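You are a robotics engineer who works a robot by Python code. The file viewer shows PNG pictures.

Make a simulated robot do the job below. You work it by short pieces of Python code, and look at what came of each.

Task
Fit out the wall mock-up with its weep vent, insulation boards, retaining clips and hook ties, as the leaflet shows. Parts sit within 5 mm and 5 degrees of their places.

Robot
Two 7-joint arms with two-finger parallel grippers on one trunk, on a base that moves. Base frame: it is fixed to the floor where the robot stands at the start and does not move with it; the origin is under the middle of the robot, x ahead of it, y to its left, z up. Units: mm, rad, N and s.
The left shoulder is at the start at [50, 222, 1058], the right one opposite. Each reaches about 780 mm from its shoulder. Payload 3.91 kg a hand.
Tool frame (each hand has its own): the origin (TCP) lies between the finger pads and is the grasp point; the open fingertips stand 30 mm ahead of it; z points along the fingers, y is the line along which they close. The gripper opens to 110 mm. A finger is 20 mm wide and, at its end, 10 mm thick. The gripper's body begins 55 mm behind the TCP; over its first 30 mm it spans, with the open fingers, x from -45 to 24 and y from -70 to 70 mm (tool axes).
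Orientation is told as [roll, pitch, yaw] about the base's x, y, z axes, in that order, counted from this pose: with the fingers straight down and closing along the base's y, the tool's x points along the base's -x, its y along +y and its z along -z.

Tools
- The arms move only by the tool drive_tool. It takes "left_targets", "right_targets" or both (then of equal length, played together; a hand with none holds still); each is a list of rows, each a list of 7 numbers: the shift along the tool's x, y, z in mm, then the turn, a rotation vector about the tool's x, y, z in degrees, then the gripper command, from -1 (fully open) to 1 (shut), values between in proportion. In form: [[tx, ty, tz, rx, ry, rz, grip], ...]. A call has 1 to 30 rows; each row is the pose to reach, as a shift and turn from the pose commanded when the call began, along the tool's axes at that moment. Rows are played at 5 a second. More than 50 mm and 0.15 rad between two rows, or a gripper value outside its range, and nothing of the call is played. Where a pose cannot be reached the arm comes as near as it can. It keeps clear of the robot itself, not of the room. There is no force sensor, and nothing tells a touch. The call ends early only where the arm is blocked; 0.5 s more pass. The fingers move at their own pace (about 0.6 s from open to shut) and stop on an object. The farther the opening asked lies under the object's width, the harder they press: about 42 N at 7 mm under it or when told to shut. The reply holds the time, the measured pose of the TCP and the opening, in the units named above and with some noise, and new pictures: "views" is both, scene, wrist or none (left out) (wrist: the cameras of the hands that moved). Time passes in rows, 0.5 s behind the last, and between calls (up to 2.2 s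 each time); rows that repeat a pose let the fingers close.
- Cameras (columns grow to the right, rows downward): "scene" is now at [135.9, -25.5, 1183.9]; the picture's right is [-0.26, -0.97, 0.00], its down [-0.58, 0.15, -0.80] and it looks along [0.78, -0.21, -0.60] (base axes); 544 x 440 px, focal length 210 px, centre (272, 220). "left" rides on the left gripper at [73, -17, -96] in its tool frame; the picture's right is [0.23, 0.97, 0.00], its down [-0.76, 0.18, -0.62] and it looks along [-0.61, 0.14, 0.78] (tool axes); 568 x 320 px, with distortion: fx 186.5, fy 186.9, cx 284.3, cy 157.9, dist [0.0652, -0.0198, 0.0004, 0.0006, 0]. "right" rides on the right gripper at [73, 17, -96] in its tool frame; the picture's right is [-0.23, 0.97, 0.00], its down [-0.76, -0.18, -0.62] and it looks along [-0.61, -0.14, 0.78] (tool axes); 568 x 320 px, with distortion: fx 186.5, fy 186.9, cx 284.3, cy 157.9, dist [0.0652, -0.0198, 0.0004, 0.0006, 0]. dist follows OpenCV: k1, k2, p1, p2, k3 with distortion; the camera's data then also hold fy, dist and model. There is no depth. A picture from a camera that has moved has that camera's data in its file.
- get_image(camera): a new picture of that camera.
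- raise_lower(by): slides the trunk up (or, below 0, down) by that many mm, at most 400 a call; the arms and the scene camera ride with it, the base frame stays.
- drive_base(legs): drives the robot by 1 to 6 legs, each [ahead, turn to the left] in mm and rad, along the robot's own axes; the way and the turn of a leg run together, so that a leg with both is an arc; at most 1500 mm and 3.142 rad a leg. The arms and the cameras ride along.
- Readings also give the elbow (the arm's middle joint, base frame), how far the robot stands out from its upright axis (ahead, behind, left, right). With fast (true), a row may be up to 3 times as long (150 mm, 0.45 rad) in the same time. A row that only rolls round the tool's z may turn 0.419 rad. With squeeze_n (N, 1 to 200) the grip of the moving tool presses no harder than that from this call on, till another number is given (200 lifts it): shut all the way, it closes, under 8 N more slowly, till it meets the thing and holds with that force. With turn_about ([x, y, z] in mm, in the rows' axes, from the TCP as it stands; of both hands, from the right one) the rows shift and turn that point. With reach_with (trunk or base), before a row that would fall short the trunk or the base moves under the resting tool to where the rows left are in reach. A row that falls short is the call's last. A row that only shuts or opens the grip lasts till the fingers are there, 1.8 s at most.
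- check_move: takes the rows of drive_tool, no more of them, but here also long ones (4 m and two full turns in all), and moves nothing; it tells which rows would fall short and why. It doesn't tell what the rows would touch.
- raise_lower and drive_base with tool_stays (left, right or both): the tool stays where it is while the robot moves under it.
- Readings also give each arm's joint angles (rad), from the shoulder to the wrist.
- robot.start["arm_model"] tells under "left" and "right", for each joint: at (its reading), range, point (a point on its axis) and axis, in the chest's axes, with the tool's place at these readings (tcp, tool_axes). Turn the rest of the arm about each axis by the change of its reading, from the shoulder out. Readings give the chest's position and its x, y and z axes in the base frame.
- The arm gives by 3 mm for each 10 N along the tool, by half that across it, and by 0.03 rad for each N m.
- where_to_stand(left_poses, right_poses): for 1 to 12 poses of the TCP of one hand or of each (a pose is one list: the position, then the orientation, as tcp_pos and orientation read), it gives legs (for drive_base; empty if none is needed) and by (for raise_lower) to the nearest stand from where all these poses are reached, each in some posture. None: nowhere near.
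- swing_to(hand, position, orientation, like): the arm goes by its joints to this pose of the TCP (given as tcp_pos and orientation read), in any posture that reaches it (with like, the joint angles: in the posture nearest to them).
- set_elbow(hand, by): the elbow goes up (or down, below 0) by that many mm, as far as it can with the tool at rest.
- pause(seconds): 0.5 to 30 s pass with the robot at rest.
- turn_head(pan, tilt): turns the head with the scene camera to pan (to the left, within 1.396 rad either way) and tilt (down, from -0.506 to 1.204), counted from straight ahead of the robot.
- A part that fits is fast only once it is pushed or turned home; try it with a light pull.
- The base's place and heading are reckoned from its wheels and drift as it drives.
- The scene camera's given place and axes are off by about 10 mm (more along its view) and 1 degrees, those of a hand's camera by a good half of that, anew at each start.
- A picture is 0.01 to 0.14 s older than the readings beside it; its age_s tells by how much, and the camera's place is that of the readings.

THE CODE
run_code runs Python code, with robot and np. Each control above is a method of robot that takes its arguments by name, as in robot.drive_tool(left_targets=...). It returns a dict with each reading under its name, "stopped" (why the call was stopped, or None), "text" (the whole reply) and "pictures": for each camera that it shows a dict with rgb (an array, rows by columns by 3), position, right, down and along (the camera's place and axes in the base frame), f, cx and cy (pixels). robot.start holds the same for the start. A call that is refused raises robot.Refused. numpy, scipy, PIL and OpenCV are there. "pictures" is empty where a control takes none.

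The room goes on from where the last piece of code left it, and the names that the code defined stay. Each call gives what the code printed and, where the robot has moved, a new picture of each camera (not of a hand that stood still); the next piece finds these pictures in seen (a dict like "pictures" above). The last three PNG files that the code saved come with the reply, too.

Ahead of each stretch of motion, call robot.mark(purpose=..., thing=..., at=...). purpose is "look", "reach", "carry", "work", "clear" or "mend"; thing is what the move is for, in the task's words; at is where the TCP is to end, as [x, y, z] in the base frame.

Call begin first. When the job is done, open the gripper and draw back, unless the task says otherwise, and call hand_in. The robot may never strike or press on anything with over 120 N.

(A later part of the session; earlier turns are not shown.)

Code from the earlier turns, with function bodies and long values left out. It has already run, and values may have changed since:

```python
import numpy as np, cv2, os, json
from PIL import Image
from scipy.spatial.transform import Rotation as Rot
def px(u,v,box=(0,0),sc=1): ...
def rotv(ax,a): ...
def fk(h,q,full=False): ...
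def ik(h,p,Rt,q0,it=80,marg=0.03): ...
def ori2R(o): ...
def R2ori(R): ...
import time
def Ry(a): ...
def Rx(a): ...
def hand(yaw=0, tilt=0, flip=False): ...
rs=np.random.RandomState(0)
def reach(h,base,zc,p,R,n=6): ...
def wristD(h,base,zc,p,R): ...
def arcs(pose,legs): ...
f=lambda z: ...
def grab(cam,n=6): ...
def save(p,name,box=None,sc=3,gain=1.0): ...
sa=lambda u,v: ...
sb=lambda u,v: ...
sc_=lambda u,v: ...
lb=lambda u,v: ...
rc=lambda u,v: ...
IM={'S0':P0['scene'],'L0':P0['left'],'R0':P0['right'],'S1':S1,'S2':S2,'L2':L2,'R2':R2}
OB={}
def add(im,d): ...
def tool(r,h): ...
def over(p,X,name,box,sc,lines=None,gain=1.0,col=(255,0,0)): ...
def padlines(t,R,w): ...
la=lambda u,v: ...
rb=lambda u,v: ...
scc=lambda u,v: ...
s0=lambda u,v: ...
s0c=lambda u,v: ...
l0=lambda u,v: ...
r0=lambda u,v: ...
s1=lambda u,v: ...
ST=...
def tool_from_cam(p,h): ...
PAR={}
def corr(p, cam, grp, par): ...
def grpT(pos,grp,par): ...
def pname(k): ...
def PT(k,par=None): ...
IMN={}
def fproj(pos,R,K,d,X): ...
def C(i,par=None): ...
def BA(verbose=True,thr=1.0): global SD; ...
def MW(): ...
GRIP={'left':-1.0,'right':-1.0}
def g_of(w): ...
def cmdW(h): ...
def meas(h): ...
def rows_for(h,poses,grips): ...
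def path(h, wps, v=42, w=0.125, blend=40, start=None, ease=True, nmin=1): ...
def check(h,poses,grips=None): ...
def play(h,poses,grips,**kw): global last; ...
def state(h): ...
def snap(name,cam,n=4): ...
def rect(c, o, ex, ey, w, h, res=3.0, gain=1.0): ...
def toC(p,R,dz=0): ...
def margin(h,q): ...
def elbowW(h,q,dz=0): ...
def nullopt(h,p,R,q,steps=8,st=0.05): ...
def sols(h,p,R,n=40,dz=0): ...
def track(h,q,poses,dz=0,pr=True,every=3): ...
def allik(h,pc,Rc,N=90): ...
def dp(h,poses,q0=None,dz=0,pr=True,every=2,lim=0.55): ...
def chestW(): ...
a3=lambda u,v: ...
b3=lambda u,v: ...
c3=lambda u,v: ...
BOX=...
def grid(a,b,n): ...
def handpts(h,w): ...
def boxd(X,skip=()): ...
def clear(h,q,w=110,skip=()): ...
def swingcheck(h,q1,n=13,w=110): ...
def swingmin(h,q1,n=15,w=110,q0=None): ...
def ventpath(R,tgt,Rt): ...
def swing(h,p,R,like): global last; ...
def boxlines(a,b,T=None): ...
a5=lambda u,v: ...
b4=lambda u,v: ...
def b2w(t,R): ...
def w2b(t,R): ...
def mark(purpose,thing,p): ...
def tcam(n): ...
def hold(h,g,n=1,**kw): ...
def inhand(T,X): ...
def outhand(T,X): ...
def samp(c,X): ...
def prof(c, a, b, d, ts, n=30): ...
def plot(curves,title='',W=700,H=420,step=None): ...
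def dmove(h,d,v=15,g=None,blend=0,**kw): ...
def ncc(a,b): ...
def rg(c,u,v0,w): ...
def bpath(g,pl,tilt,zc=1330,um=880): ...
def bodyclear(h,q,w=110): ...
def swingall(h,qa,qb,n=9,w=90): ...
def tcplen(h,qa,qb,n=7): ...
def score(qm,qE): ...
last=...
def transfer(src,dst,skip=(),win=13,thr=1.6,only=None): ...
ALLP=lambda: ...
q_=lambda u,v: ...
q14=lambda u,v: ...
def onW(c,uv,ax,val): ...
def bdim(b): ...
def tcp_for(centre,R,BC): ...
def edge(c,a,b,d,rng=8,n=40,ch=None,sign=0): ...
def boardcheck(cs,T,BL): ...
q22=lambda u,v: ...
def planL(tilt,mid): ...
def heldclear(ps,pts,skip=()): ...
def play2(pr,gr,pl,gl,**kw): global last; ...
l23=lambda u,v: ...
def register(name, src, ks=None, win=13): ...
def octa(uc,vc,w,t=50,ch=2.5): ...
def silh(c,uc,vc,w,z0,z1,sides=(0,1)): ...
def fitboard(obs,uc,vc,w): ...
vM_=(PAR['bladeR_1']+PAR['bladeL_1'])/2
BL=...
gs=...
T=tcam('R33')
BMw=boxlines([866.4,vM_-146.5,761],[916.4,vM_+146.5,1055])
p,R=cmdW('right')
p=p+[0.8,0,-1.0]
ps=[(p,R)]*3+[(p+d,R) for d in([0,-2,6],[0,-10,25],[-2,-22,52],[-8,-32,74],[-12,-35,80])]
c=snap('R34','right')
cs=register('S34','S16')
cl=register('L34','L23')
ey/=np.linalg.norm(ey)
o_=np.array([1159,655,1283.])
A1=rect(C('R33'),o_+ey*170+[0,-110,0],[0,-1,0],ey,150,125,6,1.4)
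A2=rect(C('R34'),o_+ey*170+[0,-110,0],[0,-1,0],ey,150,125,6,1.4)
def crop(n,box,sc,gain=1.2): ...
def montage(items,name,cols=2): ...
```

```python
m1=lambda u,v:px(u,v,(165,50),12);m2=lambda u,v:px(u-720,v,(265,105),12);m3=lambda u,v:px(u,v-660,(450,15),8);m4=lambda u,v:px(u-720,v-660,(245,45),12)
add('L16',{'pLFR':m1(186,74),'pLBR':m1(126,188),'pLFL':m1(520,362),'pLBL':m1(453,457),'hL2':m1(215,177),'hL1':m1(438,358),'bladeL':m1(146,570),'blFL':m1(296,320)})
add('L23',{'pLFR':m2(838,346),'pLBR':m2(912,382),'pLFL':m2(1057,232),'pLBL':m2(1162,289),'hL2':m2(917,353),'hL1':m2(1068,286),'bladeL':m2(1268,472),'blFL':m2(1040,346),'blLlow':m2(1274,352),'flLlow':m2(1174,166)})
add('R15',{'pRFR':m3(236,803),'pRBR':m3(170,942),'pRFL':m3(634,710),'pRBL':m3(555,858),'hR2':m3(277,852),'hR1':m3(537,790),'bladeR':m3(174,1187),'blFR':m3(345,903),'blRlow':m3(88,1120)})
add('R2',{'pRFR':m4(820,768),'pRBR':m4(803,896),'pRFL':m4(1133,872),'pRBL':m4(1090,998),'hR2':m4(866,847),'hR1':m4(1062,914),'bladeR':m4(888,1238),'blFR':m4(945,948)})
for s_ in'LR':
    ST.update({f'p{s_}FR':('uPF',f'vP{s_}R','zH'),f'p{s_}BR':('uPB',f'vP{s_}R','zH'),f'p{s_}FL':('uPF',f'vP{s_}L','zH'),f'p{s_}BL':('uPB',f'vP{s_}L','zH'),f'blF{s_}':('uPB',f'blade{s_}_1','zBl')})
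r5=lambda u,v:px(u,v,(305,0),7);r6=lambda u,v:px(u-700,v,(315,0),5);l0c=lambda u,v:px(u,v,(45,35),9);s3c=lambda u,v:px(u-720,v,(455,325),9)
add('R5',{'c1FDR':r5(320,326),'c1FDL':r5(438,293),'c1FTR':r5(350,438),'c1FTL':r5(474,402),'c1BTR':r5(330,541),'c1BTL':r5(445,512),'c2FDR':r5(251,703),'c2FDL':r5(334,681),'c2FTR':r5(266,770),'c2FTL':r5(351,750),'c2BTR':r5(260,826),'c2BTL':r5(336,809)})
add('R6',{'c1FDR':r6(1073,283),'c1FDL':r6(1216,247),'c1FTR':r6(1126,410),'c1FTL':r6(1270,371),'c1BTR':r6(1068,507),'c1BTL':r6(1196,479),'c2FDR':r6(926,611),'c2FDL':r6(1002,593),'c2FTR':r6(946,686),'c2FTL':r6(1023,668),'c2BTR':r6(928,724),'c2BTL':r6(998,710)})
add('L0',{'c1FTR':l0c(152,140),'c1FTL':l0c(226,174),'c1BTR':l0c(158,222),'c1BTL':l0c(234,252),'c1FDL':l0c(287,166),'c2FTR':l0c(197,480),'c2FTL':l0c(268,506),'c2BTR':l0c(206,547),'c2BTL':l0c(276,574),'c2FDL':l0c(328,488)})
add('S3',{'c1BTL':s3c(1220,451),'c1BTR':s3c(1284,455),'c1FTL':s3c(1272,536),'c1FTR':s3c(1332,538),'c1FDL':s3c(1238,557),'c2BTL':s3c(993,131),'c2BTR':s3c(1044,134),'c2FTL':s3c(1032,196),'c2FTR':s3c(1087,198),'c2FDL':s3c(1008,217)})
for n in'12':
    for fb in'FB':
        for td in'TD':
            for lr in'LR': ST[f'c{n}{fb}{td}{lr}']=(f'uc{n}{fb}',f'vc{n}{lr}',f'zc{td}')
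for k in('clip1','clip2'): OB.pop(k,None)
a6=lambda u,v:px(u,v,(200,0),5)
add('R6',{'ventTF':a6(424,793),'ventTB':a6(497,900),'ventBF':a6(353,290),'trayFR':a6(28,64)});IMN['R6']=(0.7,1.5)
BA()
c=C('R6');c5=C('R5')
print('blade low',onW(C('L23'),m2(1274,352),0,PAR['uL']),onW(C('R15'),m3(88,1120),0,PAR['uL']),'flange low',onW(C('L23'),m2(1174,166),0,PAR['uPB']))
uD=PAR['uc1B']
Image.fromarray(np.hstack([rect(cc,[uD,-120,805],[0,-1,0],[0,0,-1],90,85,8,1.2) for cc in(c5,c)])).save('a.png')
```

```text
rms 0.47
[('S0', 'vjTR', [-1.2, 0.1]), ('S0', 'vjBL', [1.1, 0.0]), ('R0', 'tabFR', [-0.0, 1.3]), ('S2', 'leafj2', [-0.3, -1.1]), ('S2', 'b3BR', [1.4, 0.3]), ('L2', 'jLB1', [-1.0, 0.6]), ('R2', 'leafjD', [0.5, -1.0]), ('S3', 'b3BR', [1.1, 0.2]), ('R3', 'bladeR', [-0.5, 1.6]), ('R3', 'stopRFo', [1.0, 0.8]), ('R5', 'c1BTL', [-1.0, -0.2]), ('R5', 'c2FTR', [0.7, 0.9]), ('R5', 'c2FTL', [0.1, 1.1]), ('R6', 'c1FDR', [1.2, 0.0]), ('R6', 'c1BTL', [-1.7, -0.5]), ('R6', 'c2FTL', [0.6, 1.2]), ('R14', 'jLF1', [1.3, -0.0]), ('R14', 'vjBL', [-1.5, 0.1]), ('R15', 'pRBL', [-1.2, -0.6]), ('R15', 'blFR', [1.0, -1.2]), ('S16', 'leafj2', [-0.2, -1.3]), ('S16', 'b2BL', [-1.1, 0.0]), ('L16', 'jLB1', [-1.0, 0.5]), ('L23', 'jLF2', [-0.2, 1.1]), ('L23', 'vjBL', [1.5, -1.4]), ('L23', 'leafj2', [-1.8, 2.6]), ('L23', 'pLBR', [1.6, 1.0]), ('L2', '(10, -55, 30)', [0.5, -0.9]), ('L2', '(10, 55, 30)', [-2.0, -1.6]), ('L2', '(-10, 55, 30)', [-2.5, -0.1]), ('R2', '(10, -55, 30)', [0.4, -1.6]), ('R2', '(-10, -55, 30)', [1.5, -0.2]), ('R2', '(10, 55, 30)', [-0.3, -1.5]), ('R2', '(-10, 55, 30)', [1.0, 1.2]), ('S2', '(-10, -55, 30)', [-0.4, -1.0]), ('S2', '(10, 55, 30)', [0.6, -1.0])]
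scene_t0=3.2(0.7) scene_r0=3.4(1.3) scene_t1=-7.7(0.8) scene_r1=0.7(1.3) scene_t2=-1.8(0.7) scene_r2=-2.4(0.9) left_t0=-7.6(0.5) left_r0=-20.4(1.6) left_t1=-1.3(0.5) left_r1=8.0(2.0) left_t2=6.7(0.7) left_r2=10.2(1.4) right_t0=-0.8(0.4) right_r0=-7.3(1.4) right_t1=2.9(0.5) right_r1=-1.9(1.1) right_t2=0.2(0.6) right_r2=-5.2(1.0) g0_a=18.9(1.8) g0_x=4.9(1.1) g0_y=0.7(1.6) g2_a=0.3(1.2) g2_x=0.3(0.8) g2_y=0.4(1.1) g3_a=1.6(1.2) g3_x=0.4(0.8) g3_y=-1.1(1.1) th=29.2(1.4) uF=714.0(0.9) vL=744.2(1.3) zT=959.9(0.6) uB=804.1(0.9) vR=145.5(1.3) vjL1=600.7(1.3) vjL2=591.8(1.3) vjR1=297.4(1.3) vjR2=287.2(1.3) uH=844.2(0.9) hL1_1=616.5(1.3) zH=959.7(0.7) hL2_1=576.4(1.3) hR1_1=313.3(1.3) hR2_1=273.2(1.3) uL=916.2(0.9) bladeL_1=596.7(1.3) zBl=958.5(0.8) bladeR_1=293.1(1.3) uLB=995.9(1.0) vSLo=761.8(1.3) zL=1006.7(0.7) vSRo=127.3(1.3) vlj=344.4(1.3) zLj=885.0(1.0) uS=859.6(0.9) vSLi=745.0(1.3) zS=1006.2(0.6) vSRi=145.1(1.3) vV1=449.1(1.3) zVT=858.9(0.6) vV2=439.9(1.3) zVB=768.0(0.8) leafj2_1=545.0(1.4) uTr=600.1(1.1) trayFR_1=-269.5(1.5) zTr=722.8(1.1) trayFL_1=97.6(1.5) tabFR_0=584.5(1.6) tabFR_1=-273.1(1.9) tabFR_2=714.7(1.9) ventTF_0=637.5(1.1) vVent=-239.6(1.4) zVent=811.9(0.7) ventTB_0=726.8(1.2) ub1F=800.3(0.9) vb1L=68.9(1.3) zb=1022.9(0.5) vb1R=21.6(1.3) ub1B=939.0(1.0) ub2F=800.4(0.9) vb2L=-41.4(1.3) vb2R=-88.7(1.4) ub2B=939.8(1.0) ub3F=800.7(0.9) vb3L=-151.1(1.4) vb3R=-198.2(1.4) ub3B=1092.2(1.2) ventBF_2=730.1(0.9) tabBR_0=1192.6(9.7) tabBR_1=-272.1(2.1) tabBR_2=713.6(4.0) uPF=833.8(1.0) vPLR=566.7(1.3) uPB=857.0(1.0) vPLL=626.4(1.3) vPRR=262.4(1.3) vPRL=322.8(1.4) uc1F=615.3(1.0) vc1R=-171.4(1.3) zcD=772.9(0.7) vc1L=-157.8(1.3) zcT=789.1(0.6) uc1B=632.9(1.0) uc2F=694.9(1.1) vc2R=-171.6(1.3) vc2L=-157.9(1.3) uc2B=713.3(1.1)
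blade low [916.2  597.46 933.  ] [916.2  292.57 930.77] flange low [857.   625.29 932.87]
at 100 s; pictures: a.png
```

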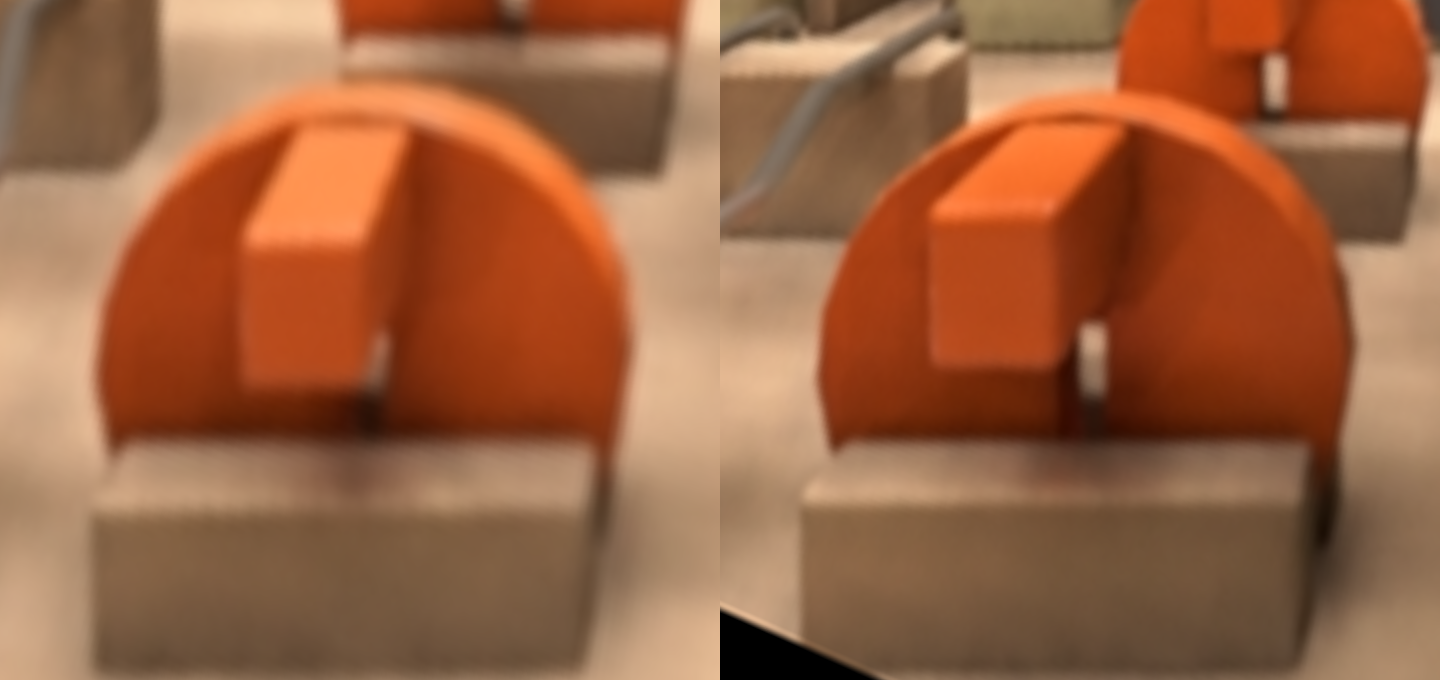

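```python
TC=21;RC=hand(0,TC)
def clipgrasp(n,R=None):
    R=RC if R is None else R
    f=R@np.array([-10,0,30.]);l=R@np.array([10,0,30.])
    return np.array([PAR[f'uc{n}B']-1.8-f[0],(PAR[f'vc{n}L']+PAR[f'vc{n}R'])/2-0.6,PAR['zcD']-1-l[2]])
g1=clipgrasp(1);print(g1)
off=g1-[PAR['uc1B']+2.5,g1[1],765]   # TCP relative to the slot's top in the disc's middle
def seat(s_): return np.array([862,PAR[f'blade{s_}_1']-0.6,PAR['zBl']])+off
print(seat('R'),seat('L'))
for via in[[((800,150,1130),hand(45,22)),((700,-100,1020),hand(5,21))],[((800,150,1130),hand(45,22)),((760,-150,1000),hand(0,21))],[((800,150,1130),hand(45,22)),((680,-200,1080),hand(0,21))]]:
    a=via+[(g1+[-25,0,65],RC),(g1,RC)]
    b=[(g1+[0,0,60],RC)]+[(x[0],RC) for x in via[::-1][:1]]+[((800,200,1070),RC),(seat('R')+[0,0,50],RC),(seat('R'),RC)]
    pa,_=path('right',a);check('right',pa)
    ps,_=path('right',a+b);check('right',ps)
    o=dp('right',ps,q0=np.array(last['right_joint angles']),every=3,pr=via[1][0][0]==700)
```

```text
[ 611.03 -165.19  803.48]
[837.61 292.49 997.03] [837.61 596.08 997.03]
every row is in reach
every row is in reach
cost 7.3 min margin 0.17
0 [ 873.  387. 1127.] [-0.62  2.    0.63  1.89  2.1  -1.02 -0.49] m 0.53 elb [ 721.   59. 1332.]
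3 [ 837.  269. 1129.] [-0.25  1.33  0.67  2.16  1.66 -1.63 -0.1 ] m 0.38 elb [ 657.  -12. 1171.]
6 [ 800.  151. 1126.] [-0.78  1.03  1.38  2.25  1.6  -1.82 -0.05] m 0.18 elb [ 562.  -37. 1131.]
9 [ 757.   44. 1083.] [-0.91  0.68  1.55  2.21  1.46 -1.83 -0.21] m 0.18 elb [ 462.  -24. 1095.]
12 [ 715.  -63. 1036.] [-0.92  0.46  1.61  2.02  1.3  -1.76 -0.38] m 0.23 elb [ 406.    3. 1076.]
15 [ 654. -126.  959.] [-0.84  0.27  1.6   1.83  1.15 -1.65 -0.63] m 0.31 elb [ 375.   45. 1044.]
18 [ 594. -163.  863.] [-0.74  0.16  1.61  1.56  1.04 -1.49 -0.95] m 0.41 elb [ 371.   80. 1016.]
21 [ 614. -163.  861.] [-0.73  0.19  1.57  1.55  1.03 -1.47 -0.9 ] m 0.42 elb [ 380.   72. 1016.]
24 [ 668. -123.  964.] [-0.84  0.3   1.58  1.85  1.12 -1.64 -0.54] m 0.31 elb [ 382.   40. 1045.]
27 [ 717.  -48. 1029.] [-0.9   0.43  1.56  2.12  1.21 -1.74 -0.14] m 0.25 elb [ 402.   10. 1068.]
30 [ 756.   68. 1048.] [-0.91  0.62  1.37  2.4   1.19 -1.75  0.37] m 0.25 elb [ 450.  -17. 1086.]
33 [ 795.  184. 1066.] [-0.79  1.08  1.05  2.48  1.19 -1.76  0.95] m 0.25 elb [ 574.  -36. 1135.]
36 [ 836.  289. 1039.] [-0.74  1.71  0.63  2.33  1.2  -1.37  1.46] m 0.41 elb [ 698.   12. 1260.]
38 [838. 292. 997.] [-0.74  1.83  0.43  2.3   1.1  -1.17  1.58] m 0.41 elb [ 713.   30. 1281.]
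every row is in reach
every row is in reach
cost 6.6 min margin 0.2
every row is in reach
every row is in reach
cost 10.3 min margin 0.13
at 100 s; pictures: scene
```

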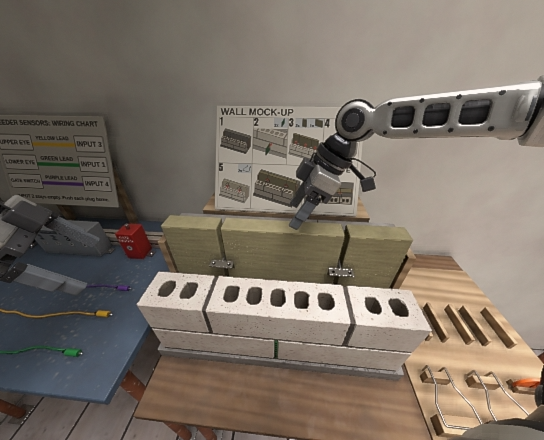

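```python
a=[((810,170,1135),hand(48,22),g_of(60)),((740,-130,1010),hand(3,21),g_of(40)),(g1+[-16,0,42],RC,g_of(36))]
pa,ga=path('right',a,blend=80)
for s_ in'RL':
    b=[(g1,RC),(g1+[0,0,60],RC),((750,-120,1010),RC),((800,180,1070),RC),(seat(s_)+[-15,0,60],RC),(seat(s_),RC)]
    ps,_=path('right',a+b);r=check('right',ps)
qs=track('right',np.array(last['right_joint angles']),pa,pr=False);print([min(clear('right',q,60)) for q in qs])
mark('reach','retaining clip',g1)
play('right',pa,ga)
c=snap('R35','right');T=tcam('R35');print(T[0])
def cliplines(uB,vc,zslot):
    an=np.linspace(0,2*np.pi,33);zc=zslot-6
    L=[np.c_[np.full(33,u),vc+32*np.cos(an),zc+32*np.sin(an)] for u in(uB,)]
    L+=boxlines([uB-17.8,vc-6.9,zslot+8],[uB,vc+6.9,zslot+24.1])
    L.append(np.array([[uB,vc-2.7,zc-25],[uB,vc-2.7,zslot],[uB,vc+2.7,zslot],[uB,vc+2.7,zc-25]]))
    return L
CL1=cliplines(PAR['uc1B'],(PAR['vc1L']+PAR['vc1R'])/2,765)
over(c,None,'a.png',(200,20,400,200),6,CL1+padlines(*T,last['right_width']),1.1,col=(0,0,255))
```

```text
every row is in reach
every row is in reach
[(40, 'bM'), (41, 'bM'), (42, 'bM'), (44, 'bR'), (45, 'bR'), (44, 'bR'), (46, 'bR'), (61, 'bR'), (83, 'bR'), (104, 'bR'), (120, 'leaf'), (145, 'leaf'), (174, 'brick'), (189, 'clips'), (165, 'clips'), (139, 'clips'), (110, 'clips'), (80, 'clips'), (49, 'clips'), (27, 'clips'), (21, 'clips')]
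t=104.8 right tcp [ 594.54 -163.98  844.7 ] err [-0.49  1.21 -0.78] rot err mrad [ 2.81 -4.47  6.42] w 36.5 q [-0.824, 0.164, 1.492, 1.51, 1.129, -1.358, -0.932] elbow [ 357.8    68.63 1032.2 ] chest z 1230.4
[ 594.78 -164.27  845.52]
at 105 s; pictures: scene, right, a.png
```

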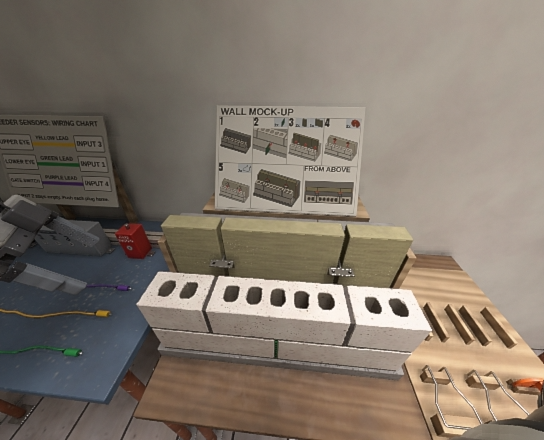

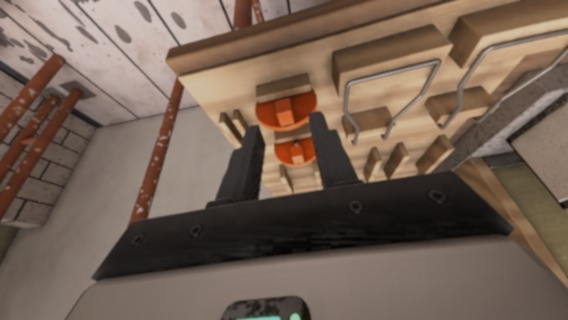

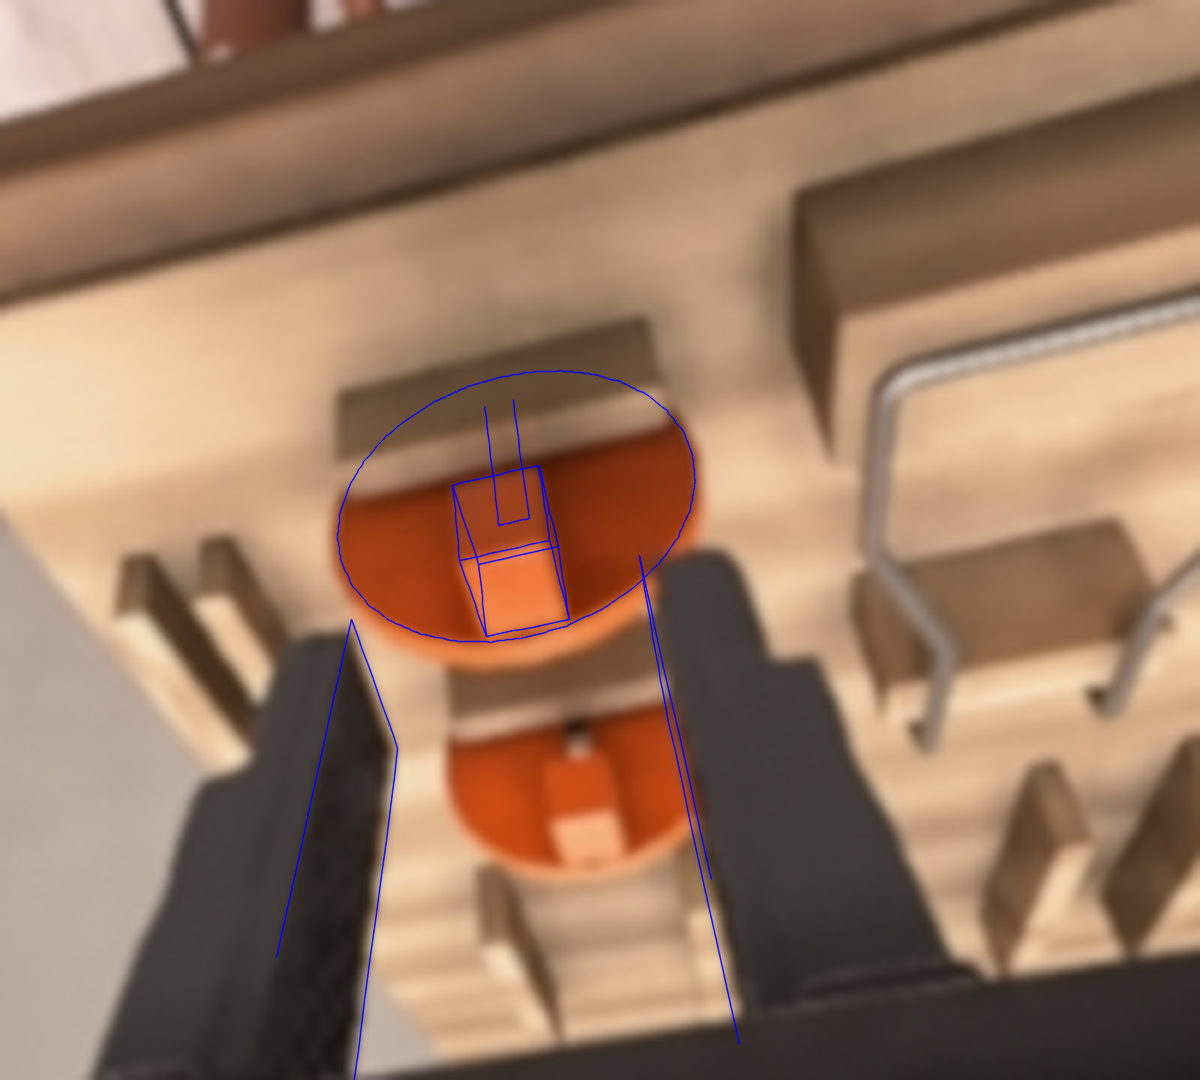

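```python
g=g1+[0,-0.7,0]
ps,gs=path('right',[(g,RC,g_of(28))],v=14);play('right',ps,gs)
c=snap('R36','right');T=tcam('R36');print(T[0],g1)
over(c,None,'a.png',(220,30,380,200),6.5,CL1+padlines(*T,last['right_width']),1.1,col=(0,0,255))
```

```text
t=106.3 right tcp [ 612.17 -164.43  804.9 ] err [1.14 1.46 1.42] rot err mrad [ 1.86 -2.49 -3.94] w 28.7 q [-0.754, 0.202, 1.428, 1.388, 1.08, -1.271, -0.965] elbow [ 376.21   71.23 1020.3 ] chest z 1230.4
[ 612.86 -165.23  803.38] [ 611.03 -165.19  803.48]
at 106 s; pictures: scene, right, a.png
```

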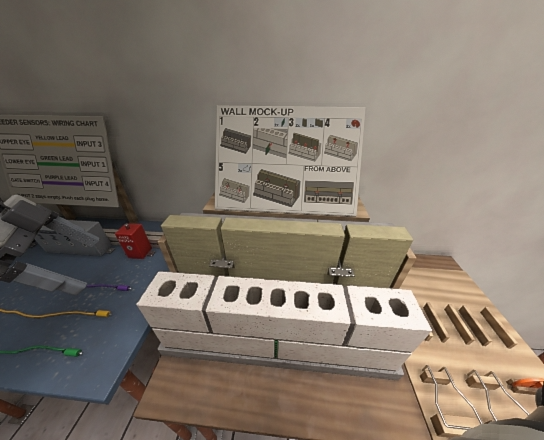

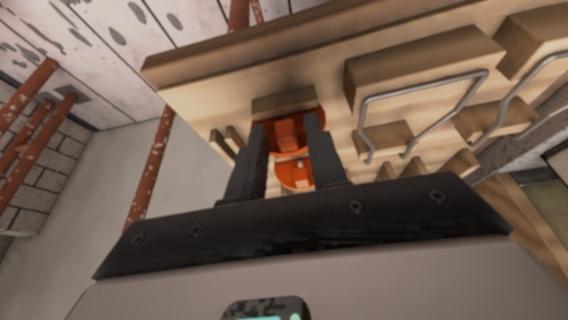

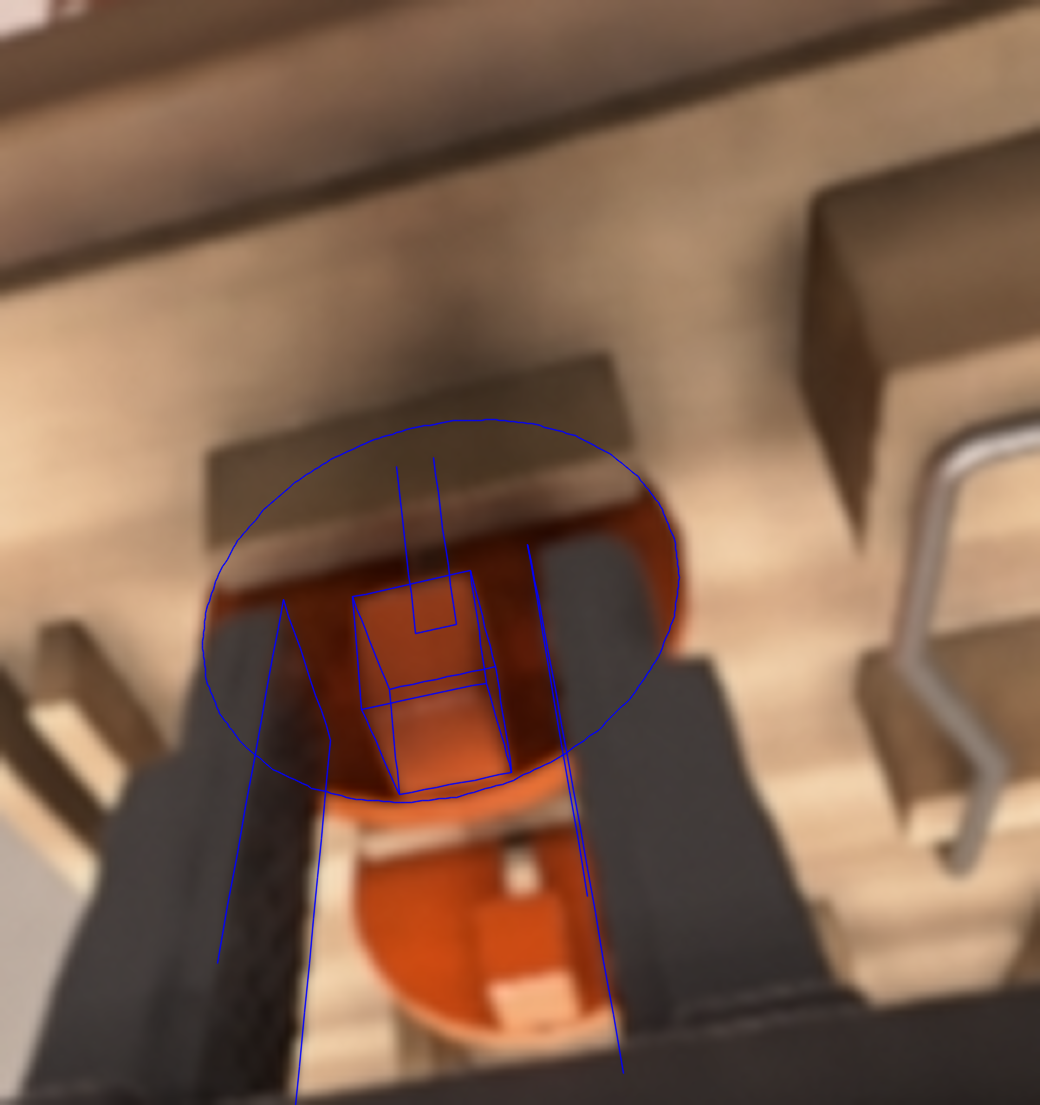

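```python
p,R=cmdW('right');p=p+[-0.7,0,0]
play('right',[(p,R)]*5,[1]*5,squeeze_n=45)
snap('R37','right');GC=tcam('R37');print(GC[0])
CH=[inhand(GC,l) for l in CL1];CS=inhand(GC,[PAR['uc1B']+2.5,(PAR['vc1L']+PAR['vc1R'])/2,765])
def seat_tcp(s_,R): return np.array([861.7,PAR[f'blade{s_}_1'],PAR['zBl']])-R@CS
st=seat_tcp('L',RC);print(st)
b=[(p+[0,0,35],RC,1,18),(p+[10,0,90],RC,1),((745,-120,1010),RC,1),((790,180,1075),RC,1),((812,500,1065),RC,1),(st+[-5,0,52],RC,1)]
ps,gs=path('right',b,blend=60);r=check('right',ps);print(len(ps))
cp=np.concatenate(CH);print(heldclear(ps,cp,('clips','table')))
if 'every row' in r['text']:
    mark('carry','retaining clip',st)
    play('right',ps,gs)
    snap('S38','scene');c=snap('R38','right');snap('L38','left');T=tcam('R38');print(T[0],outhand(T,CS),Rot.from_matrix(T[1]@GC[1].T).as_rotvec()*1000)
    cs=register('S38','S34');cl=register('L38','L34')
    def anchorlines(s_):
        v=PAR[f'blade{s_}_1'];z=PAR['zH'];an=np.linspace(0,2*np.pi,13)
        L=[np.array([[PAR['uPF'],v-30,z],[PAR['uPF'],v+30,z],[PAR['uPB'],v+30,z],[PAR['uPB'],v-30,z],[PAR['uPF'],v-30,z]])]
        L+=[np.array([[PAR['uPB'],v+d,PAR['zBl']],[880,v+d,PAR['zBl']]]) for d in(-2,2)]
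        L+=[np.c_[PAR['uH']+4*np.cos(an),PAR[f'h{s_}{k}_1']+4*np.sin(an),np.full(13,z)] for k in(1,2)]
        return L
    over(c,None,'a.png',(220,30,380,200),6.5,[outhand(T,l) for l in CH]+anchorlines('L'),1.2,col=(0,0,255))
    over(cl,None,'b.png',(240,100,330,190),11,[outhand(T,l) for l in CH],1.3,col=(0,0,255))
    over(cs,None,'c.png',(180,200,270,290),11,[outhand(T,l) for l in CH],1.2,col=(0,0,255))
```

```text
t=107.6 right tcp [ 611.88 -164.51  804.9 ] err [1.55 1.39 1.42] rot err mrad [ 3.72 -6.49 -2.22] w 12.6 q [-0.754, 0.201, 1.431, 1.388, 1.084, -1.269, -0.97] elbow [ 380.35   69.47 1019.6 ] chest z 1230.4
[ 611.63 -164.33  803.52]
[838.16 596.98 997.21]
right hand would fall short: row 24, 25, 26, 27 (row 24: joint 1, 2 at its end (1 is at the shoulder); short by 7.0 mm and 0.0 rad; another posture of the arm reaches the last pose; with reach_with the robot looks for a place from which the rows are in reach)
27
[(22, 'ties'), (26, 'ties'), (41, 'ties'), (68, 'ties'), (90, 'ties'), (113, 'ties'), (137, 'ties'), (158, 'ties'), (174, 'ties'), (161, 'brick'), (124, 'brick'), (88, 'brick'), (56, 'brick'), (34, 'brick'), (33, 'brick'), (38, 'brick'), (40, 'brick'), (38, 'plates'), (36, 'plates'), (34, 'plates'), (32, 'plates'), (30, 'plates'), (28, 'plates'), (24, 'plates'), (17, 'leaf'), (11, 'leaf'), (8, 'leaf')]
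at 108 s; pictures: scene, right
```

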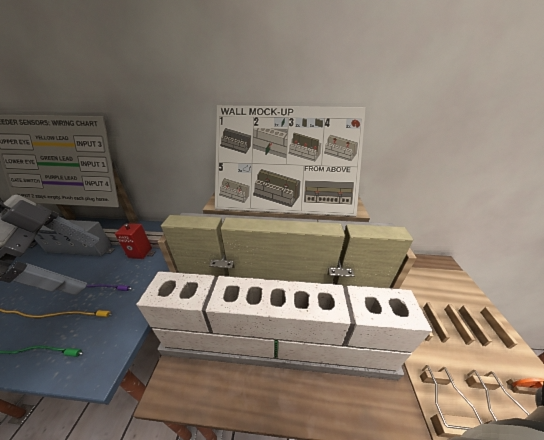

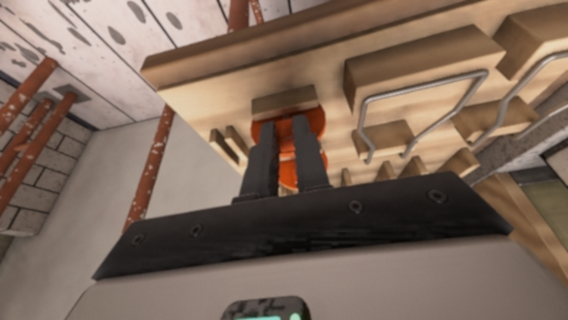

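```python
def ok(h,ps):
    if len(ps)>30: idx=np.unique(np.linspace(0,len(ps)-1,30).round().astype(int));ps=[ps[i] for i in idx]
    r=robot.check_move(**{h+'_targets':rows_for(h,ps,[GRIP[h]]*len(ps))});return 'every row' in r['text'],r['text'][-230:-90]
var={}
var['a']=[((750,-120,1010),RC,1),((800,180,1075),RC,1)]
var['b']=[((770,-100,1020),RC,1),((805,150,1100),RC,1),((812,450,1090),RC,1)]
var['c']=[((760,-100,1000),hand(0,15),1),((800,150,1075),hand(0,8),1),((812,450,1070),hand(0,12),1)]
var['d']=[((760,-100,1000),hand(15,25),1),((800,150,1075),hand(30,30),1),((812,450,1070),hand(20,28),1)]
var['e']=[((780,-80,1020),RC,1),((830,150,1150),RC,1),((830,450,1130),RC,1)]
for k,v in var.items():
    b=[(p+[0,0,35],RC,1,18),(p+[10,0,90],RC,1)]+v+[(st+[-5,0,52],RC,1)]
    ps,gs=path('right',b,blend=60);print(k,len(ps),ok('right',ps+[(st,RC)]),min(heldclear(ps[:-3],cp,('clips','table'))))
```

```text
a 27 (False, '24, 25, 26, 27, 28 (row 24: joint 1, 2 at its end (1 is at the shoulder); short by 5.0 mm and 0.0 rad; another posture of the arm reaches th') (15, 'leaf')
b 27 (False, 'ow 25, 26, 27, 28 (row 25: joint 1, 2 at its end (1 is at the shoulder); short by 42.0 mm and 0.0 rad; another posture of the arm reaches th') (20, 'leaf')
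c 27 (False, ' 25, 26, 27, 28 (row 25: joint 1, 2 at its end (1 is at the shoulder); short by 41.0 mm and 0.035 rad; another posture of the arm reaches th') (22, 'plates')
d 27 (False, ' 25, 26, 27, 28 (row 25: joint 1, 2 at its end (1 is at the shoulder); short by 33.0 mm and 0.087 rad; another posture of the arm reaches th') (11, 'leaf')
e 28 (False, '25, 26, 27, 28, 29 (row 25: joint 1, 2 at its end (1 is at the shoulder); short by 3.0 mm and 0.0 rad; another posture of the arm reaches th') (12, 'bM')
at 108 s; pictures: scene
```

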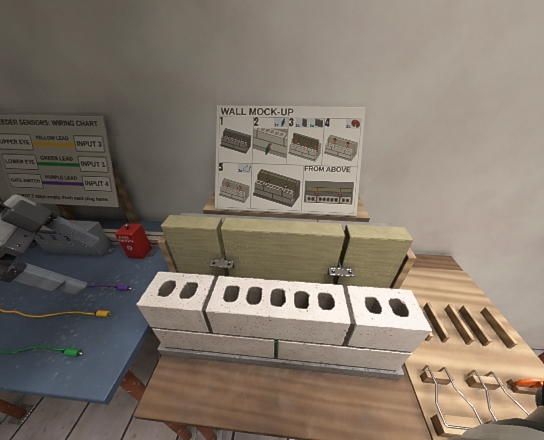

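```python
q0=np.array(last['right_joint angles']);t0=time.time();found=[]
for k in range(60):
    y1,t1=rs.uniform(-30,50),rs.uniform(15,50);y2,t2=rs.uniform(-20,70),rs.uniform(20,60)
    v=[((rs.uniform(700,800),rs.uniform(-120,0),rs.uniform(960,1040)),hand(y1*.5,(t1+21)/2),1),((rs.uniform(780,830),rs.uniform(120,220),rs.uniform(1050,1130)),hand(y1,t1),1),((rs.uniform(780,825),rs.uniform(350,480),rs.uniform(1050,1120)),hand(y2,t2),1)]
    b=[(p+[0,0,35],RC,1,18),(p+[10,0,90],RC,1)]+v+[(st+[-5,0,55],RC,1)]
    ps,gs=path('right',b,blend=60)
    hc=min(heldclear(ps[8:-4],cp,('clips','table')))[0]
    if hc<20 or len(ps)>33: continue
    o,txt=ok('right',ps+[(st,RC)])
    if o: found.append((len(ps),hc,v,(y1,t1,y2,t2)));print(len(ps),hc,[np.round(x[0]) for x in v],np.round([y1,t1,y2,t2]))
print(time.time()-t0,len(found))
```

```text
5.276581764221191 0
at 108 s; pictures: scene
```

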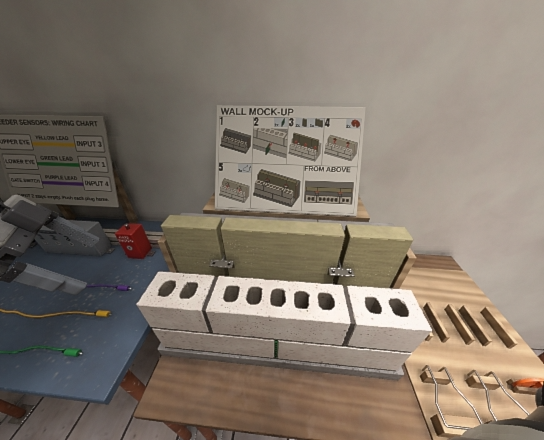

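```python
b=[(p+[0,0,35],RC,1,18),(p+[10,0,90],RC,1)]+var['a']+[(st+[-5,0,52],RC,1)]
ps,gs=path('right',b,blend=60);o=dp('right',ps,q0=q0,every=2);qs=track('right',q0,ps,every=3)
t0=time.time();n=0
for k in range(400):
    y1,t1=rs.uniform(-40,70),rs.uniform(10,55);y2,t2=rs.uniform(-30,80),rs.uniform(10,55)
    v=[((rs.uniform(700,850),rs.uniform(-150,0),rs.uniform(960,1100)),hand(y1*.5,(t1+21)/2),1),((rs.uniform(740,880),rs.uniform(120,220),rs.uniform(1050,1200)),hand(y1,t1),1),((rs.uniform(720,860),rs.uniform(330,480),rs.uniform(1050,1200)),hand(y2,t2),1)]
    b=[(p+[0,0,35],RC,1,18),(p+[10,0,90],RC,1)]+v+[(st+[-5,0,55],RC,1)]
    ps,gs=path('right',b,blend=60,v=46,w=0.14)
    hc=min(heldclear(ps[8:-4],cp,('clips','table')))[0]
    if hc<20 or len(ps)>32: continue
    o,txt=ok('right',ps+[(st,RC)]);n+=1
    if o: found.append((len(ps),hc,v,(y1,t1,y2,t2)));print(len(ps),hc,[np.round(x[0]) for x in v],np.round([y1,t1,y2,t2]))
    if len(found)>11: break
print(time.time()-t0,n,len(found))
```

```text
cost 5.2 min margin 0.11
0 [ 610. -166.  812.] [-0.75  0.2   1.45  1.41  1.07 -1.3  -0.96] m 0.4 elb [ 378.   70. 1019.]
2 [ 614. -166.  859.] [-0.77  0.2   1.54  1.53  1.07 -1.43 -0.89] m 0.38 elb [ 375.   66. 1024.]
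4 [ 654. -154.  924.] [-0.79  0.29  1.58  1.68  1.08 -1.57 -0.7 ] m 0.36 elb [ 388.   45. 1035.]
6 [ 713. -133.  976.] [-0.81  0.44  1.55  1.76  1.1  -1.66 -0.48] m 0.34 elb [ 420.   16. 1050.]
8 [ 753.  -88. 1015.] [-0.82  0.54  1.51  1.9   1.13 -1.72 -0.25] m 0.29 elb [ 442.   -1. 1063.]
10 [ 768.  -12. 1033.] [-0.87  0.58  1.43  2.14  1.16 -1.72  0.06] m 0.28 elb [ 445.  -10. 1075.]
12 [ 781.   67. 1051.] [-0.87  0.71  1.32  2.33  1.17 -1.76  0.39] m 0.25 elb [ 477.  -23. 1088.]
14 [ 794.  146. 1067.] [-0.77  0.94  1.14  2.44  1.18 -1.81  0.75] m 0.19 elb [ 544.  -31. 1108.]
16 [ 804.  226. 1072.] [-0.46  1.21  0.72  2.47  1.18 -1.81  1.12] m 0.19 elb [ 628.  -19. 1141.]
18 [ 810.  308. 1067.] [ 0.52  1.2  -0.34  2.41  1.11 -1.9   1.39] m 0.11 elb [ 710.   40. 1141.]
20 [ 817.  389. 1062.] [ 1.22  1.05 -1.14  2.26  1.14 -1.81  1.63] m 0.19 elb [ 768.  107. 1181.]
22 [ 823.  471. 1057.] [ 1.51  0.79 -1.48  2.03  1.19 -1.7   1.76] m 0.3 elb [ 798.  186. 1218.]
24 [ 830.  552. 1052.] [ 1.55  0.52 -1.55  1.75  1.19 -1.66  1.76] m 0.35 elb [ 802.  266. 1225.]
26 [ 833.  597. 1049.] [ 1.59  0.37 -1.61  1.56  1.23 -1.6   1.74] m 0.41 elb [ 794.  310. 1235.]
0 [ 610. -166.  812.] True [-0.69  0.19  1.51  1.41  1.01 -1.35 -0.99] m 0.46 elb [ 387.   77. 1008.]
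3 [ 627. -163.  896.] True [-0.72  0.24  1.63  1.61  1.01 -1.58 -0.85] m 0.43 elb [ 390.   64. 1016.]
6 [ 713. -133.  976.] True [-0.78  0.44  1.56  1.76  1.08 -1.68 -0.49] m 0.33 elb [ 423.   18. 1046.]
9 [ 761.  -51. 1025.] True [-0.83  0.56  1.47  2.02  1.14 -1.73 -0.1 ] m 0.28 elb [ 443.   -4. 1066.]
12 [ 781.   67. 1051.] True [-0.87  0.71  1.32  2.32  1.17 -1.76  0.39] m 0.25 elb [ 477.  -23. 1089.]
15 [ 799.  186. 1071.] True [-0.76  1.1   1.04  2.46  1.2  -1.77  0.96] m 0.23 elb [ 583.  -35. 1137.]
18 [ 810.  308. 1067.] True [-0.47  1.89  0.43  2.41  1.34 -1.32  1.6 ] m 0.68 elb [ 703.   30. 1312.]
21 [ 820.  430. 1060.] True [-0.89  2.39  0.8   2.15  1.46 -1.18  1.86] m 0.17 elb [ 764.  170. 1362.]
23 [ 826.  511. 1055.] False [-1.15  2.57  1.07  1.91  1.45 -1.3   1.86] m 0.0 elb [ 787.  236. 1327.]
24 [ 830.  552. 1052.] False [-1.15  2.57  1.08  1.88  1.46 -1.25  1.83] m 0.0 elb [ 787.  237. 1327.]
25 [ 832.  583. 1050.] False [-1.15  2.57  1.09  1.86  1.47 -1.22  1.81] m 0.0 elb [ 787.  237. 1327.]
26 [ 833.  597. 1049.] False [-1.15  2.57  1.1   1.85  1.47 -1.2   1.8 ] m 0.0 elb [ 787.  237. 1327.]
81.31765413284302 102 0
at 108 s; pictures: scene
```

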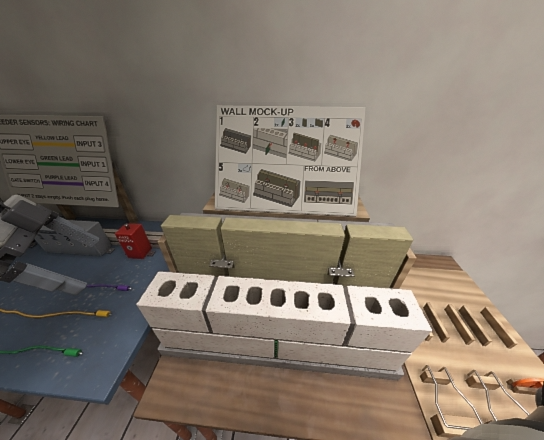

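```python
def swingheld(h,qa,qb,pts,w,n=15,skip=()):
    c,A=chestW();out=[]
    for a in np.linspace(0,1,n):
        q=qa+(qb-qa)*a;p_,R__=fk(h,q);X=c+(p_+pts@R__.T)@A.T
        out.append(min(boxd(X,skip),*clear(h,q,w,skip)))
    return min(out),swingall(h,qa,qb,9,w)
for mid in[(760,-40,1030),(785,100,1085),(790,200,1090),(795,300,1095)]:
    b=[(p+[0,0,35],RC,1,18),(p+[10,0,90],RC,1),((740,-120,1005),RC,1),(mid,RC,1)]
    ps,gs=path('right',b,blend=60);qs=track('right',q0,ps,pr=False)
    for e in[(815,597,1075),(805,597,1100)]:
        qe,o_=ik('right',*toC(e,RC),[1.6,0.42,-1.62,1.62,1.25,-1.65,1.74])
        print(mid,qs[-1],e,qe,swingheld('right',qs[-1],qe,cp,14))
```

```text
(760, -40, 1030) [-0.83  0.56  1.47  2.06  1.15 -1.75 -0.06] (815, 597, 1075) [ 1.63  0.36 -1.58  1.61  1.27 -1.66  1.78] ((-43, 'bR'), (-43, 123, 88, 118))
(760, -40, 1030) [-0.83  0.56  1.47  2.06  1.15 -1.75 -0.06] (805, 597, 1100) [ 1.67  0.35 -1.55  1.63  1.31 -1.71  1.8 ] ((-39, 'bR'), (-39, 129, 83, 118))
(785, 100, 1085) [-0.9   0.86  1.38  2.38  1.28 -1.81  0.58] (815, 597, 1075) [ 1.63  0.36 -1.58  1.61  1.27 -1.66  1.78] ((-9, 'brick'), (-1, 81, 73, 88))
(785, 100, 1085) [-0.9   0.86  1.38  2.38  1.28 -1.81  0.58] (805, 597, 1100) [ 1.67  0.35 -1.55  1.63  1.31 -1.71  1.8 ] ((-5, 'brick'), (0, 86, 75, 87))
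(790, 200, 1090) [-0.79  1.18  1.12  2.5   1.29 -1.8   1.06] (815, 597, 1075) [ 1.63  0.36 -1.58  1.61  1.27 -1.66  1.78] ((-15, 'brick'), (11, 71, 60, 53))
(790, 200, 1090) [-0.79  1.18  1.12  2.5   1.29 -1.8   1.06] (805, 597, 1100) [ 1.67  0.35 -1.55  1.63  1.31 -1.71  1.8 ] ((-9, 'brick'), (14, 73, 68, 53))
(795, 300, 1095) [-0.41  1.78  0.54  2.46  1.42 -1.48  1.55] (815, 597, 1075) [ 1.63  0.36 -1.58  1.61  1.27 -1.66  1.78] ((-8, 'plates'), (0, 81, 58, 67))
(795, 300, 1095) [-0.41  1.78  0.54  2.46  1.42 -1.48  1.55] (805, 597, 1100) [ 1.67  0.35 -1.55  1.63  1.31 -1.71  1.8 ] ((-3, 'plates'), (7, 78, 66, 67))
at 108 s; pictures: none, as the robot has not moved
```

```python
for mid in[(780,120,1140),(785,200,1150),(790,260,1150),(790,120,1180)]:
    b=[(p+[0,0,35],RC,1,18),(p+[10,0,90],RC,1),((735,-120,1010),RC,1),(mid,RC,1)]
    ps,gs=path('right',b,blend=60);qs=track('right',q0,ps,pr=False);print(ok('right',ps)[0],qs[-1])
    for e in[(795,597,1130),(790,597,1160)]:
      for seed in([1.6,0.42,-1.62,1.62,1.25,-1.65,1.74],[1.9,0.4,-1.9,1.62,1.45,-1.55,1.74]):
        qe,o_=ik('right',*toC(e,RC),seed)
        print('   ',mid,e,qe,swingheld('right',qs[-1],qe,cp,14))
```

```text
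True [-0.99  1.02  1.61  2.38  1.48 -1.9   0.73]
    (780, 120, 1140) (795, 597, 1130) [ 1.72  0.34 -1.51  1.64  1.36 -1.77  1.8 ] ((4, 'bR'), (6, 100, 87, 69))
    (780, 120, 1140) (795, 597, 1130) [ 1.94  0.32 -1.78  1.64  1.56 -1.56  1.83] ((11, 'bR'), (10, 82, 72, 69))
    (780, 120, 1140) (790, 597, 1160) [ 1.77  0.32 -1.47  1.62  1.41 -1.81  1.79] ((4, 'bR'), (7, 105, 91, 69))
    (780, 120, 1140) (790, 597, 1160) [ 1.99  0.32 -1.74  1.62  1.61 -1.61  1.81] ((11, 'bM'), (10, 89, 76, 69))
True [-0.87  1.31  1.43  2.45  1.53 -1.9   1.11]
    (785, 200, 1150) (795, 597, 1130) [ 1.72  0.34 -1.51  1.64  1.36 -1.77  1.8 ] ((20, 'bR'), (20, 85, 66, 48))
    (785, 200, 1150) (795, 597, 1130) [ 1.94  0.32 -1.78  1.64  1.56 -1.56  1.83] ((29, 'bR'), (33, 71, 55, 48))
    (785, 200, 1150) (790, 597, 1160) [ 1.77  0.32 -1.47  1.62  1.41 -1.81  1.79] ((25, 'bR'), (25, 87, 77, 48))
    (785, 200, 1150) (790, 597, 1160) [ 1.99  0.32 -1.74  1.62  1.61 -1.61  1.81] ((33, 'bR'), (36, 75, 67, 48))
True [-0.57  1.55  1.03  2.44  1.55 -1.81  1.36]
    (790, 260, 1150) (795, 597, 1130) [ 1.72  0.34 -1.51  1.64  1.36 -1.77  1.8 ] ((17, 'bM'), (20, 79, 59, 62))
    (790, 260, 1150) (795, 597, 1130) [ 1.94  0.32 -1.78  1.64  1.56 -1.56  1.83] ((32, 'bM'), (35, 65, 47, 62))
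    (790, 260, 1150) (790, 597, 1160) [ 1.77  0.32 -1.47  1.62  1.41 -1.81  1.79] ((18, 'bM'), (21, 80, 67, 62))
    (790, 260, 1150) (790, 597, 1160) [ 1.99  0.32 -1.74  1.62  1.61 -1.61  1.81] ((34, 'bM'), (36, 66, 58, 62))
True [-1.07  1.14  1.78  2.29  1.57 -1.95  0.76]
    (790, 120, 1180) (795, 597, 1130) [ 1.72  0.34 -1.51  1.64  1.36 -1.77  1.8 ] ((0, 'bR'), (0, 118, 76, 76))
    (790, 120, 1180) (795, 597, 1130) [ 1.94  0.32 -1.78  1.64  1.56 -1.56  1.83] ((3, 'bR'), (6, 100, 63, 76))
    (790, 120, 1180) (790, 597, 1160) [ 1.77  0.32 -1.47  1.62  1.41 -1.81  1.79] ((-1, 'bR'), (-1, 121, 100, 76))
    (790, 120, 1180) (790, 597, 1160) [ 1.99  0.32 -1.74  1.62  1.61 -1.61  1.81] ((5, 'bR'), (8, 106, 86, 76))
at 108 s; pictures: scene
```

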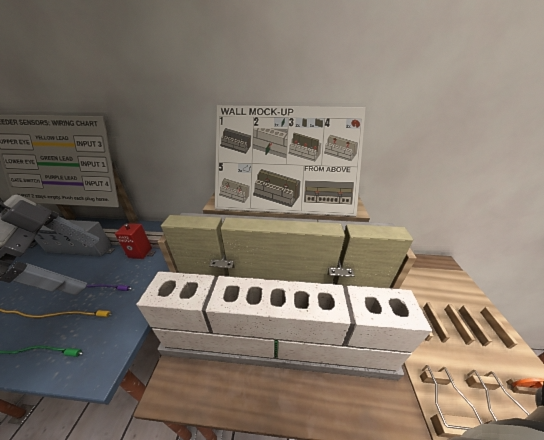

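```python
outs=[]
for mid in[(775,60,1100),(780,140,1110),(785,200,1110)]:
    b=[(p+[0,0,35],RC,1,18),(p+[10,0,90],RC,1),((735,-120,1010),RC,1),(mid,RC,1)]
    ps,gs=path('right',b,blend=60);qs=track('right',q0,ps,pr=False);print(mid,ok('right',ps)[0],qs[-1])
    for e in[(790,340,1115),(790,400,1115),(790,470,1115)]:
        Q=[q for q in allik('right',*toC(e,RC),90) if q[0]>0.5 and q[1]<1.5 and q[2]<0.2 and q[4]>0.5 and q[5]<0 and margin('right',q).min()>0.08]
        rr_=[(swingheld('right',qs[-1],q,cp,14,9),q) for q in Q[::2]]
        rr_.sort(key=lambda x:-x[0][0][0]+x[0][1][2])
        if rr_: print('   ',e,rr_[0])
```

```text
(775, 60, 1100) True [-0.92  0.79  1.53  2.31  1.33 -1.85  0.42]
    (790, 340, 1115) (((32, 'bR'), (34, 41, 26, 76)), array([ 1.26,  1.21, -0.95,  2.41,  1.36, -1.91,  1.61]))
    (790, 400, 1115) (((33, 'bM'), (35, 163, 35, 81)), array([ 2.55,  0.8 , -2.43,  2.29,  1.65, -1.21,  1.8 ]))
    (790, 470, 1115) (((18, 'bR'), (18, 91, 42, 87)), array([ 2.09,  0.72, -1.93,  2.11,  1.55, -1.48,  1.88]))
(780, 140, 1110) True [-0.9   1.    1.42  2.45  1.38 -1.86  0.79]
    (790, 340, 1115) (((51, 'bR'), (54, 48, 16, 54)), array([ 2.04,  1.26, -1.8 ,  2.41,  1.46, -1.65,  1.66]))
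    (790, 400, 1115) (((52, 'brick'), (55, 83, 24, 55)), array([ 2.24,  0.96, -2.07,  2.29,  1.54, -1.46,  1.81]))
    (790, 470, 1115) (((45, 'brick'), (49, 137, 32, 55)), array([ 2.35,  0.6 , -2.24,  2.11,  1.68, -1.24,  1.87]))
(785, 200, 1110) True [-0.81  1.22  1.22  2.5   1.38 -1.84  1.08]
    (790, 340, 1115) (((54, 'bM'), (61, 59, 14, 48)), array([ 2.39,  1.21, -2.19,  2.41,  1.5 , -1.52,  1.67]))
    (790, 400, 1115) (((54, 'bM'), (63, 124, 22, 48)), array([ 2.55,  0.8 , -2.43,  2.29,  1.65, -1.21,  1.8 ]))
    (790, 470, 1115) (((49, 'brick'), (63, 149, 29, 48)), array([ 2.46,  0.52, -2.37,  2.11,  1.76, -1.11,  1.85]))
at 108 s; pictures: scene
```

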